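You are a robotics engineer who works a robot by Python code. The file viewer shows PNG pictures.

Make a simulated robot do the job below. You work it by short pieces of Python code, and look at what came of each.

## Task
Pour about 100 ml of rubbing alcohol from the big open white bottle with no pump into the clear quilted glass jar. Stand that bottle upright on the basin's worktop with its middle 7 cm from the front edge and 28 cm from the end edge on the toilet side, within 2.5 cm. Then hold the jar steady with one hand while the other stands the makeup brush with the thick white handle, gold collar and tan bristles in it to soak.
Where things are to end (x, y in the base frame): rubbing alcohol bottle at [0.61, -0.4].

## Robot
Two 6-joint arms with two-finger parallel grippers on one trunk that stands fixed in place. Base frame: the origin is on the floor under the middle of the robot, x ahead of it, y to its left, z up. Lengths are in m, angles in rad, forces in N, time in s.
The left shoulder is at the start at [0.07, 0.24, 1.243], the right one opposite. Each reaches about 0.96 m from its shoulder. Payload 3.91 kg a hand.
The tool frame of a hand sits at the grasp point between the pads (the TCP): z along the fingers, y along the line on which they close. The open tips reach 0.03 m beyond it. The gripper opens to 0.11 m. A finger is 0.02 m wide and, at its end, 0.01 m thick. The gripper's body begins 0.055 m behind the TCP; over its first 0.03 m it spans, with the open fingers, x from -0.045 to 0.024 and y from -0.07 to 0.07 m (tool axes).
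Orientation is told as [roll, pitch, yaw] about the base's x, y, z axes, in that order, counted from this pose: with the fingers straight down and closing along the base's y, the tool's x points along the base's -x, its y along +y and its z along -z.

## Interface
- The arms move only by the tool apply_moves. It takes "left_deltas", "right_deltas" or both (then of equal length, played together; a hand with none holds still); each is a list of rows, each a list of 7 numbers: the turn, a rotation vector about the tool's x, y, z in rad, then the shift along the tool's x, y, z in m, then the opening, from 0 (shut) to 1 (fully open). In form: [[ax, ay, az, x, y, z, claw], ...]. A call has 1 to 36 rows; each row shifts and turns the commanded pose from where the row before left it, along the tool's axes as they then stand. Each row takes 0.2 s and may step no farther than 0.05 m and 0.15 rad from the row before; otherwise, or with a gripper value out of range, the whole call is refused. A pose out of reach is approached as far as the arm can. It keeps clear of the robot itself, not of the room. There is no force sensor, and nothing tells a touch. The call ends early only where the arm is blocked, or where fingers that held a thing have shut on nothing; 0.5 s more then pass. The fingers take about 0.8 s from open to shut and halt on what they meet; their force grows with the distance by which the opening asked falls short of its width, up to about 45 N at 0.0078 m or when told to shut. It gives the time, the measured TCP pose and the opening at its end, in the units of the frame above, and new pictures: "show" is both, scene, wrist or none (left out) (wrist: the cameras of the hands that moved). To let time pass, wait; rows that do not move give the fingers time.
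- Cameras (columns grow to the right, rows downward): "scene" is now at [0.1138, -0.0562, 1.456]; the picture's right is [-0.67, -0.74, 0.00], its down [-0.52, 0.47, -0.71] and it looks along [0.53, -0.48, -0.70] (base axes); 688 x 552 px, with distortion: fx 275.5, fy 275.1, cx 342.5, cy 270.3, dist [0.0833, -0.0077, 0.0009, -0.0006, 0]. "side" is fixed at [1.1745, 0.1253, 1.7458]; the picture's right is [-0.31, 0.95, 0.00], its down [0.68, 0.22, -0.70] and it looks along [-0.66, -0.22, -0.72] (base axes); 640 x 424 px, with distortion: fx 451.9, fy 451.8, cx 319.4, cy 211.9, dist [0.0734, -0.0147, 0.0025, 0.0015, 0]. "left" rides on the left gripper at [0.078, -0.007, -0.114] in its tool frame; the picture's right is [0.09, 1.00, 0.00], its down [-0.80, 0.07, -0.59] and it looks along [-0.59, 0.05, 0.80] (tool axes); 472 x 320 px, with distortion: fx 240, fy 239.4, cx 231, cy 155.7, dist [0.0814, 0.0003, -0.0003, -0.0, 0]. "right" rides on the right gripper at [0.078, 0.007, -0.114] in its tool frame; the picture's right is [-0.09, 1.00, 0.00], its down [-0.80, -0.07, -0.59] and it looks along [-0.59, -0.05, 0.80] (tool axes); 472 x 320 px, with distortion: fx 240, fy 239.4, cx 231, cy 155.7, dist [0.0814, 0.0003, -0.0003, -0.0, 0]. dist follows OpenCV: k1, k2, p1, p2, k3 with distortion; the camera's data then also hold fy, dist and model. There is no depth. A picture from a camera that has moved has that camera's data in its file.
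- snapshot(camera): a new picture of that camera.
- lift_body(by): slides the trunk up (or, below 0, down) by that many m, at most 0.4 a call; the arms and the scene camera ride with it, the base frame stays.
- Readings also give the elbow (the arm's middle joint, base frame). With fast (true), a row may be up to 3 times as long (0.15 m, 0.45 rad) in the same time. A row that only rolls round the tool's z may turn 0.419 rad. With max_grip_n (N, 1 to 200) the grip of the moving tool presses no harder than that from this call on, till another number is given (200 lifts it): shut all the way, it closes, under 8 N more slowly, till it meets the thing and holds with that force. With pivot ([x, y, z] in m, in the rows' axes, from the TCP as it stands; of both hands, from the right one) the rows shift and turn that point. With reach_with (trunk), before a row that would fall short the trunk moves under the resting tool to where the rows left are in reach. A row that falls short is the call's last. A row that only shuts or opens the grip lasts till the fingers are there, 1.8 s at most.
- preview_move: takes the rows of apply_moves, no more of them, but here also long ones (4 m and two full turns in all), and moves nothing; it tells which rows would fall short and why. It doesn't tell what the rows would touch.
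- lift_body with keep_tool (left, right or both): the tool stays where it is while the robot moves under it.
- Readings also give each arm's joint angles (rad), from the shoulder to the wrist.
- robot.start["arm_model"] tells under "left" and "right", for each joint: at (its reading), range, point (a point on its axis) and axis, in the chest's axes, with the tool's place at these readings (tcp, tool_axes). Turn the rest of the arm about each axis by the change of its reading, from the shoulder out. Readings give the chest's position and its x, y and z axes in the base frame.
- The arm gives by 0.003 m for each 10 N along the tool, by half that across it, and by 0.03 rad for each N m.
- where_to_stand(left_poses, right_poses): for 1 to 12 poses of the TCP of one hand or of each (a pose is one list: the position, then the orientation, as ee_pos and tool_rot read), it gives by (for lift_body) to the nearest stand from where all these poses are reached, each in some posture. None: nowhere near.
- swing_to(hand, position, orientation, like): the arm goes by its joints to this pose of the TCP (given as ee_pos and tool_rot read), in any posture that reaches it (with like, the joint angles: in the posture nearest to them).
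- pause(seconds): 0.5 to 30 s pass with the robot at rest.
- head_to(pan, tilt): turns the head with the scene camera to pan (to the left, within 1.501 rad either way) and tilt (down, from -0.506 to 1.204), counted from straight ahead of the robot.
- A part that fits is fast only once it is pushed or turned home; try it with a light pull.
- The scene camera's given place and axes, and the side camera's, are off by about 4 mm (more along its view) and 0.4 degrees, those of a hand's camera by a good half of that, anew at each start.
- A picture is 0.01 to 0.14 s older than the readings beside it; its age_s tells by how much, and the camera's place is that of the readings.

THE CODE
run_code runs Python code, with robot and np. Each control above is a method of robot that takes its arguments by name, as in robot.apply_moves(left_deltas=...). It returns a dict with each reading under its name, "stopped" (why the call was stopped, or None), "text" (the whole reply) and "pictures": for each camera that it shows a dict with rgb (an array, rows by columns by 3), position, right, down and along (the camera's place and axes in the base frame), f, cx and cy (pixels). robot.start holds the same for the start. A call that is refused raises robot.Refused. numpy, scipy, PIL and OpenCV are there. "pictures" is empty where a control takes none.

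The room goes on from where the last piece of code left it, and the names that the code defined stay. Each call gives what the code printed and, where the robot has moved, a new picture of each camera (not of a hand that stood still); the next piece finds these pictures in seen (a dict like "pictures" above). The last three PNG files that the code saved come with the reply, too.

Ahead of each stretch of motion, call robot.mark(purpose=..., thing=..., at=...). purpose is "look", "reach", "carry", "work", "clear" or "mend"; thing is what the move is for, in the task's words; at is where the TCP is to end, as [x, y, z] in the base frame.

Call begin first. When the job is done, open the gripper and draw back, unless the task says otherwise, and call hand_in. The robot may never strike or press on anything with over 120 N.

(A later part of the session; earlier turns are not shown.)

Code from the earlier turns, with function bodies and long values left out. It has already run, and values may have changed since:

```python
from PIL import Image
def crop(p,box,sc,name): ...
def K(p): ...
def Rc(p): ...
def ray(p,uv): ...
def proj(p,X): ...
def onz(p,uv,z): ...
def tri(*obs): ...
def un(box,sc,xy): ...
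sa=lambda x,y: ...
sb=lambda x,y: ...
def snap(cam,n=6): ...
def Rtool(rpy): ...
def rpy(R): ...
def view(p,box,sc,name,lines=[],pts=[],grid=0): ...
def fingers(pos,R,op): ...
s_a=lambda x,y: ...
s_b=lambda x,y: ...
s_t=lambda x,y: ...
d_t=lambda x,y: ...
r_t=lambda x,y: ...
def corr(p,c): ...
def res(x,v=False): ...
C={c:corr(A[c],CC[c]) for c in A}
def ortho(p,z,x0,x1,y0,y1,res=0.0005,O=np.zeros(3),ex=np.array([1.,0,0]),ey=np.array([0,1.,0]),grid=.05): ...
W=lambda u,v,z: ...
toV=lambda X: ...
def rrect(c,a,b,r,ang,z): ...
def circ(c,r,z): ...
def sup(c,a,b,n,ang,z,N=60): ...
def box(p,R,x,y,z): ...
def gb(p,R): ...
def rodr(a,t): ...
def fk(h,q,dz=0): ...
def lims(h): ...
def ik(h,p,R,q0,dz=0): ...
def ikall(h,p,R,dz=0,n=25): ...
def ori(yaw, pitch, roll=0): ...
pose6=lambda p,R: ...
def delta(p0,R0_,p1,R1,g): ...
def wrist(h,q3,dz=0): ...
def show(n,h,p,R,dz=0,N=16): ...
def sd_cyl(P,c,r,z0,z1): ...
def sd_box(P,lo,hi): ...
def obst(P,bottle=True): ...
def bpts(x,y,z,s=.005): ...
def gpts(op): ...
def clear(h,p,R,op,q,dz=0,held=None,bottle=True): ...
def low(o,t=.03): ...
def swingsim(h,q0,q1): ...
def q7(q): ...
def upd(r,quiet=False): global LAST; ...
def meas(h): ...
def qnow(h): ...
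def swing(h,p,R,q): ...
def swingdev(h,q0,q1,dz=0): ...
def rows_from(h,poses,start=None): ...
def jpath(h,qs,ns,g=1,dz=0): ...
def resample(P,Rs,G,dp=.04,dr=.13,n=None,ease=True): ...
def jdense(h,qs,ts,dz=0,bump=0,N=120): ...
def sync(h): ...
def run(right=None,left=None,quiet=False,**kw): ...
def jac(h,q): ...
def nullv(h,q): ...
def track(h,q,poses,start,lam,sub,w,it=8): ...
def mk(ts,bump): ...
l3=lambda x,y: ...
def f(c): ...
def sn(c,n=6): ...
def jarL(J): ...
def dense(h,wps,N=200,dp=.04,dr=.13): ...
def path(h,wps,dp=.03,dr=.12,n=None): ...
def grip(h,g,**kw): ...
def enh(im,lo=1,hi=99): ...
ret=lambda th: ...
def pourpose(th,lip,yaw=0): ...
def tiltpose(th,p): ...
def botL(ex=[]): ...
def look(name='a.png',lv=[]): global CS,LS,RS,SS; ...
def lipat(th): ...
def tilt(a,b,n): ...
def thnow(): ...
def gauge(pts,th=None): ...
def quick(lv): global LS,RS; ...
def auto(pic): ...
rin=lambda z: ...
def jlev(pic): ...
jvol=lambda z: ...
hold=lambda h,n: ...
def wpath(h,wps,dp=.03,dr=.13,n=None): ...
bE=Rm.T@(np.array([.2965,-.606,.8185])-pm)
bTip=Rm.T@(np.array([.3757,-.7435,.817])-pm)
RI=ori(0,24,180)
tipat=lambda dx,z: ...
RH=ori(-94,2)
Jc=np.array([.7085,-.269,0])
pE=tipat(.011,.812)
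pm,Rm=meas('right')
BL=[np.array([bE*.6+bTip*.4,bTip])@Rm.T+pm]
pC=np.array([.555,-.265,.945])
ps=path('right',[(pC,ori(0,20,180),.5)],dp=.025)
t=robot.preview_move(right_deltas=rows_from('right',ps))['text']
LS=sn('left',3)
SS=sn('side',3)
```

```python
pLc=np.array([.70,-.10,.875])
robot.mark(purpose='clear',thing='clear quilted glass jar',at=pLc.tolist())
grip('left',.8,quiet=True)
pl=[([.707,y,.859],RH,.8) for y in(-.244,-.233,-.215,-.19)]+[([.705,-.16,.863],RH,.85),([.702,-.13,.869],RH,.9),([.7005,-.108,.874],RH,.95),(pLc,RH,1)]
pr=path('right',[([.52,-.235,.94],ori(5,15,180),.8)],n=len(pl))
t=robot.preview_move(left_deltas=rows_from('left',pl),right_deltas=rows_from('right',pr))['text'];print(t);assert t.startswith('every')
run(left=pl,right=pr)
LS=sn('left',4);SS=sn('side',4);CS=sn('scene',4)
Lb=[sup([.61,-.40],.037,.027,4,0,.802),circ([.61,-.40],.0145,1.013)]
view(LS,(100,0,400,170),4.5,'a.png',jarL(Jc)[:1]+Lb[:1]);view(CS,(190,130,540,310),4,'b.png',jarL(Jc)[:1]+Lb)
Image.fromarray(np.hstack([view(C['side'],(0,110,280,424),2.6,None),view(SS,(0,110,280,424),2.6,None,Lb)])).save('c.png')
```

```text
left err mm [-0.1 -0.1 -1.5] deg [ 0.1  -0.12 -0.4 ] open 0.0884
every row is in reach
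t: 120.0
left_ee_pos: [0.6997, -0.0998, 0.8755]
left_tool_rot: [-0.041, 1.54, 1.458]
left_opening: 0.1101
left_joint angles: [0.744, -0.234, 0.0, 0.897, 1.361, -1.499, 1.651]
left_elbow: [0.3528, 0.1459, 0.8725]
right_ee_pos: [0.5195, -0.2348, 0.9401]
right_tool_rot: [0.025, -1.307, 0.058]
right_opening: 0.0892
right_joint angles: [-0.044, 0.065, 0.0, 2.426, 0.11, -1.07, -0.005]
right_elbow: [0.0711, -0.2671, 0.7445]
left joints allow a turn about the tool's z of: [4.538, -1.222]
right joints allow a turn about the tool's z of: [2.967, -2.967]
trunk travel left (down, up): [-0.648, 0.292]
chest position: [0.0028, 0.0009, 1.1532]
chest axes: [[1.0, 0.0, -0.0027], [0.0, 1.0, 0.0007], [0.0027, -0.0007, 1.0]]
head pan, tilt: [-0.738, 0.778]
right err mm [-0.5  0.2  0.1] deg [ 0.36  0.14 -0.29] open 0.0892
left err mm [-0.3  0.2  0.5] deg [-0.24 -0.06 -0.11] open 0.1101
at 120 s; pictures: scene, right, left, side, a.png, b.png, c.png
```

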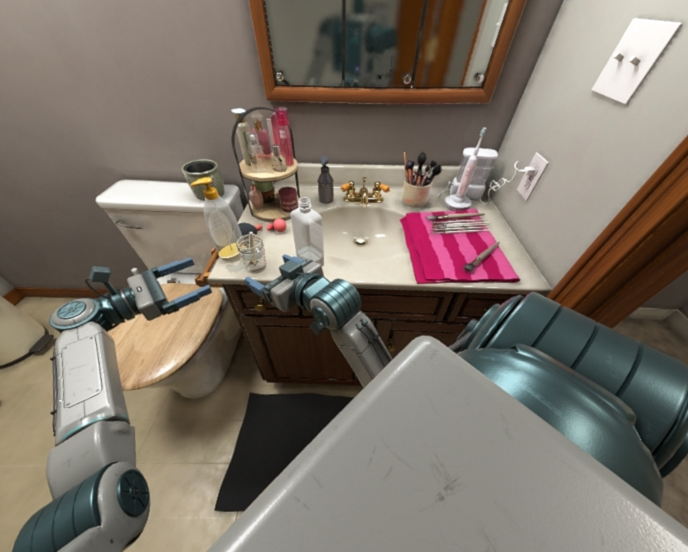

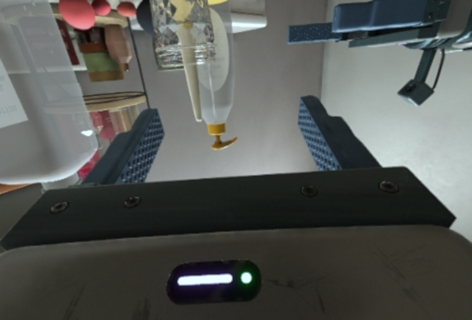

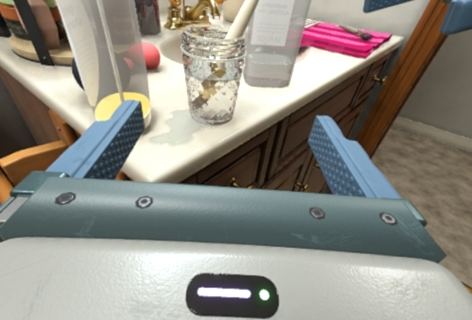

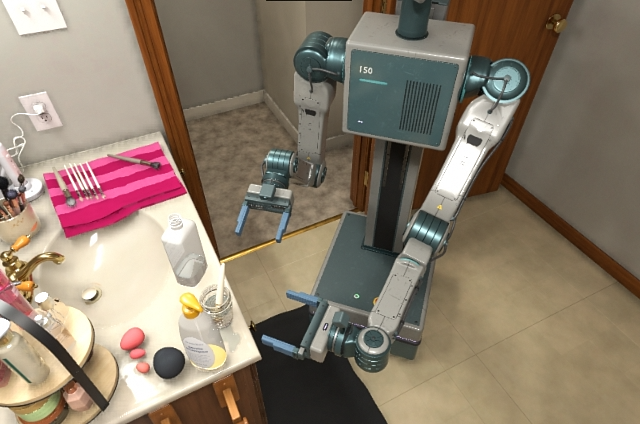

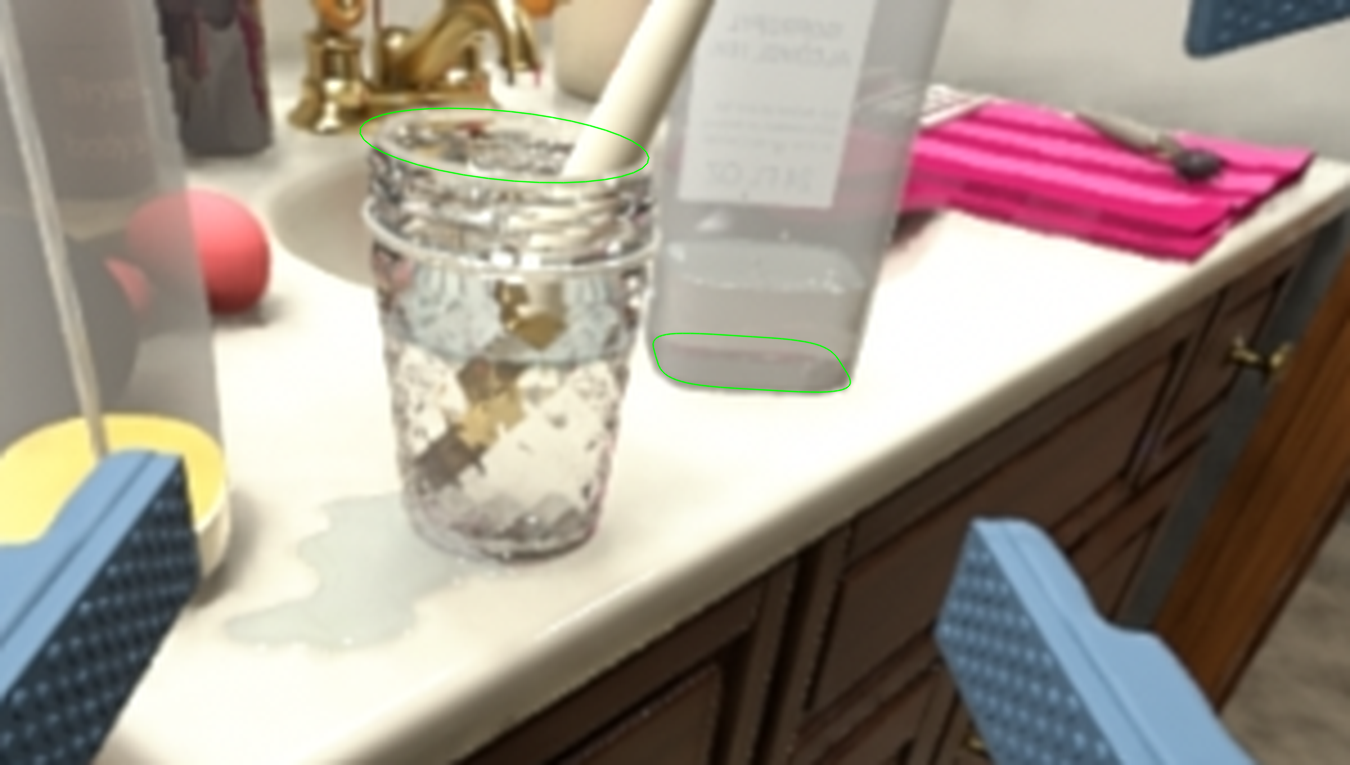

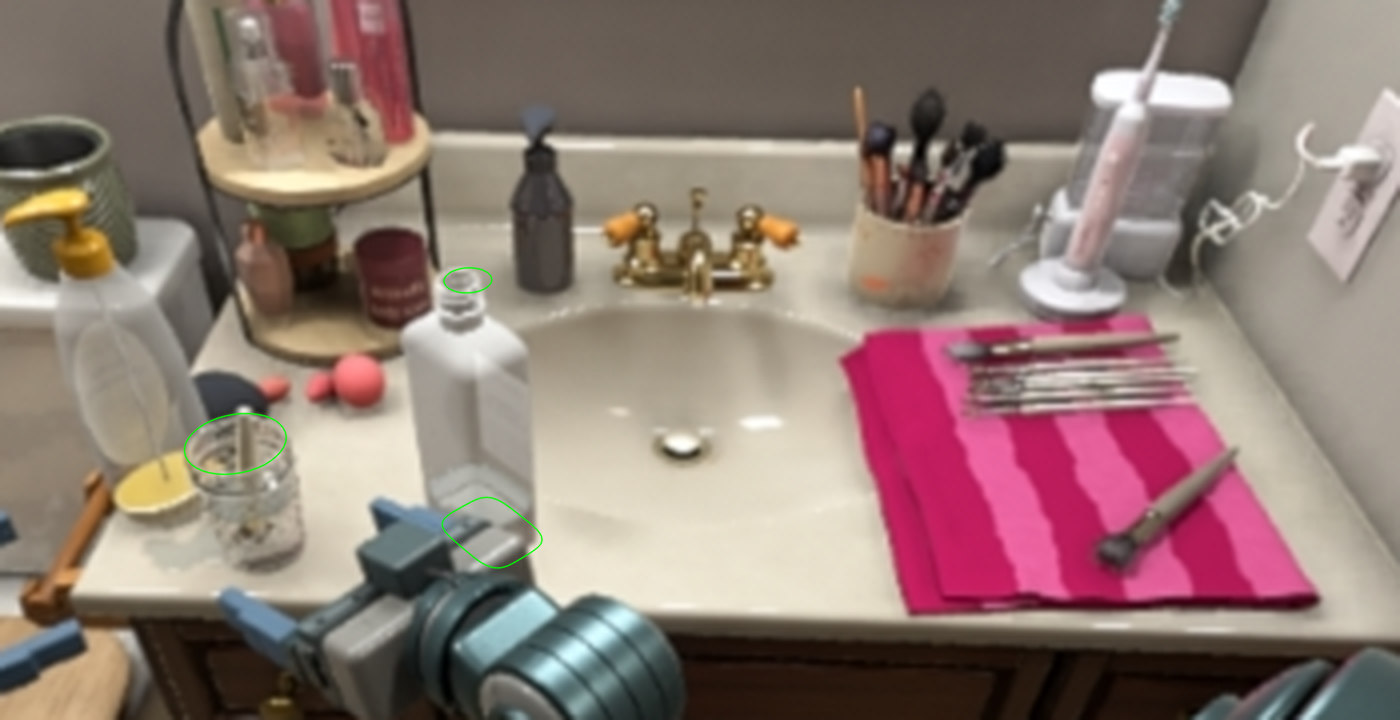

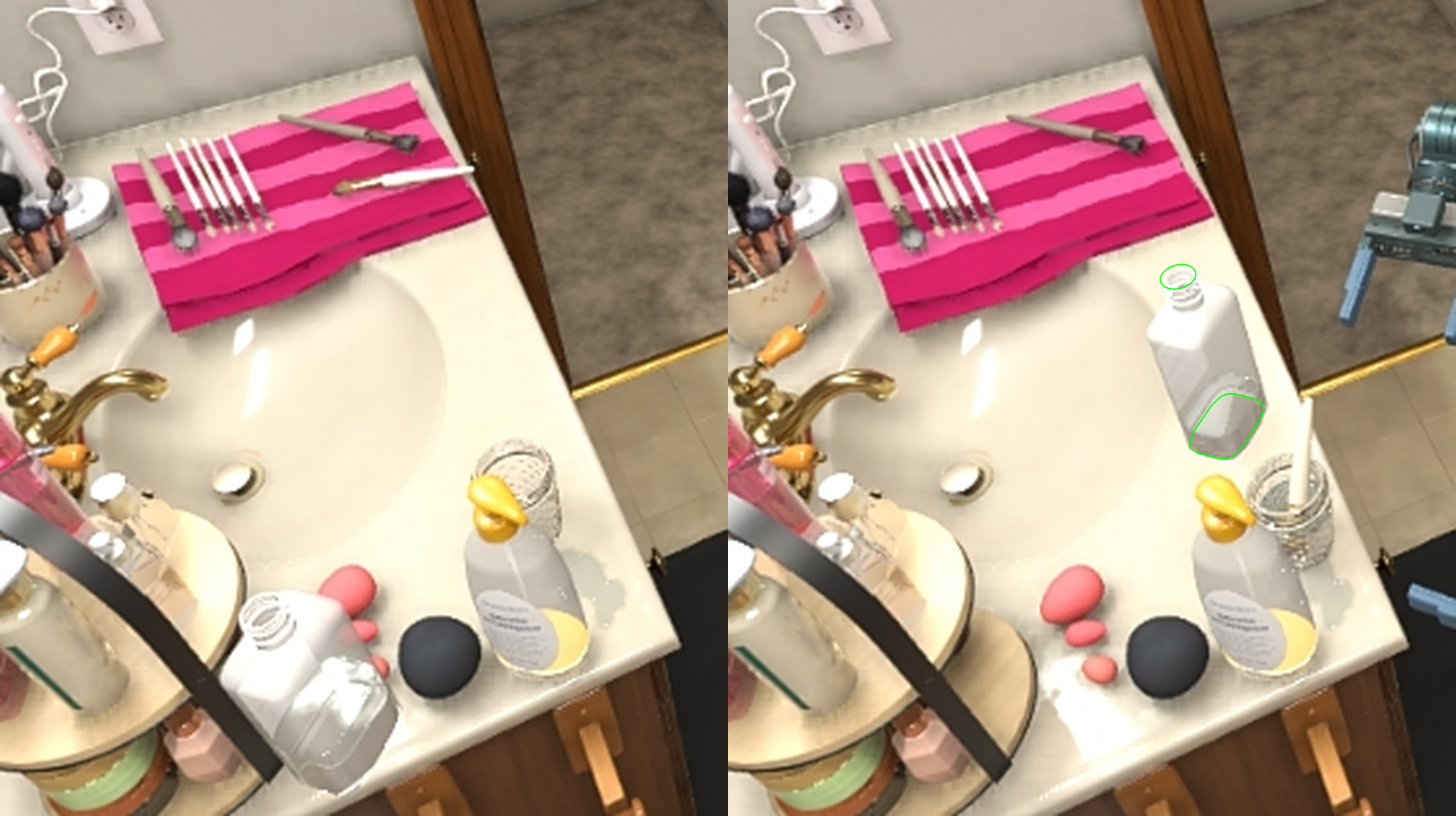

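Request:
hand_in()

```text
Handed in.
```

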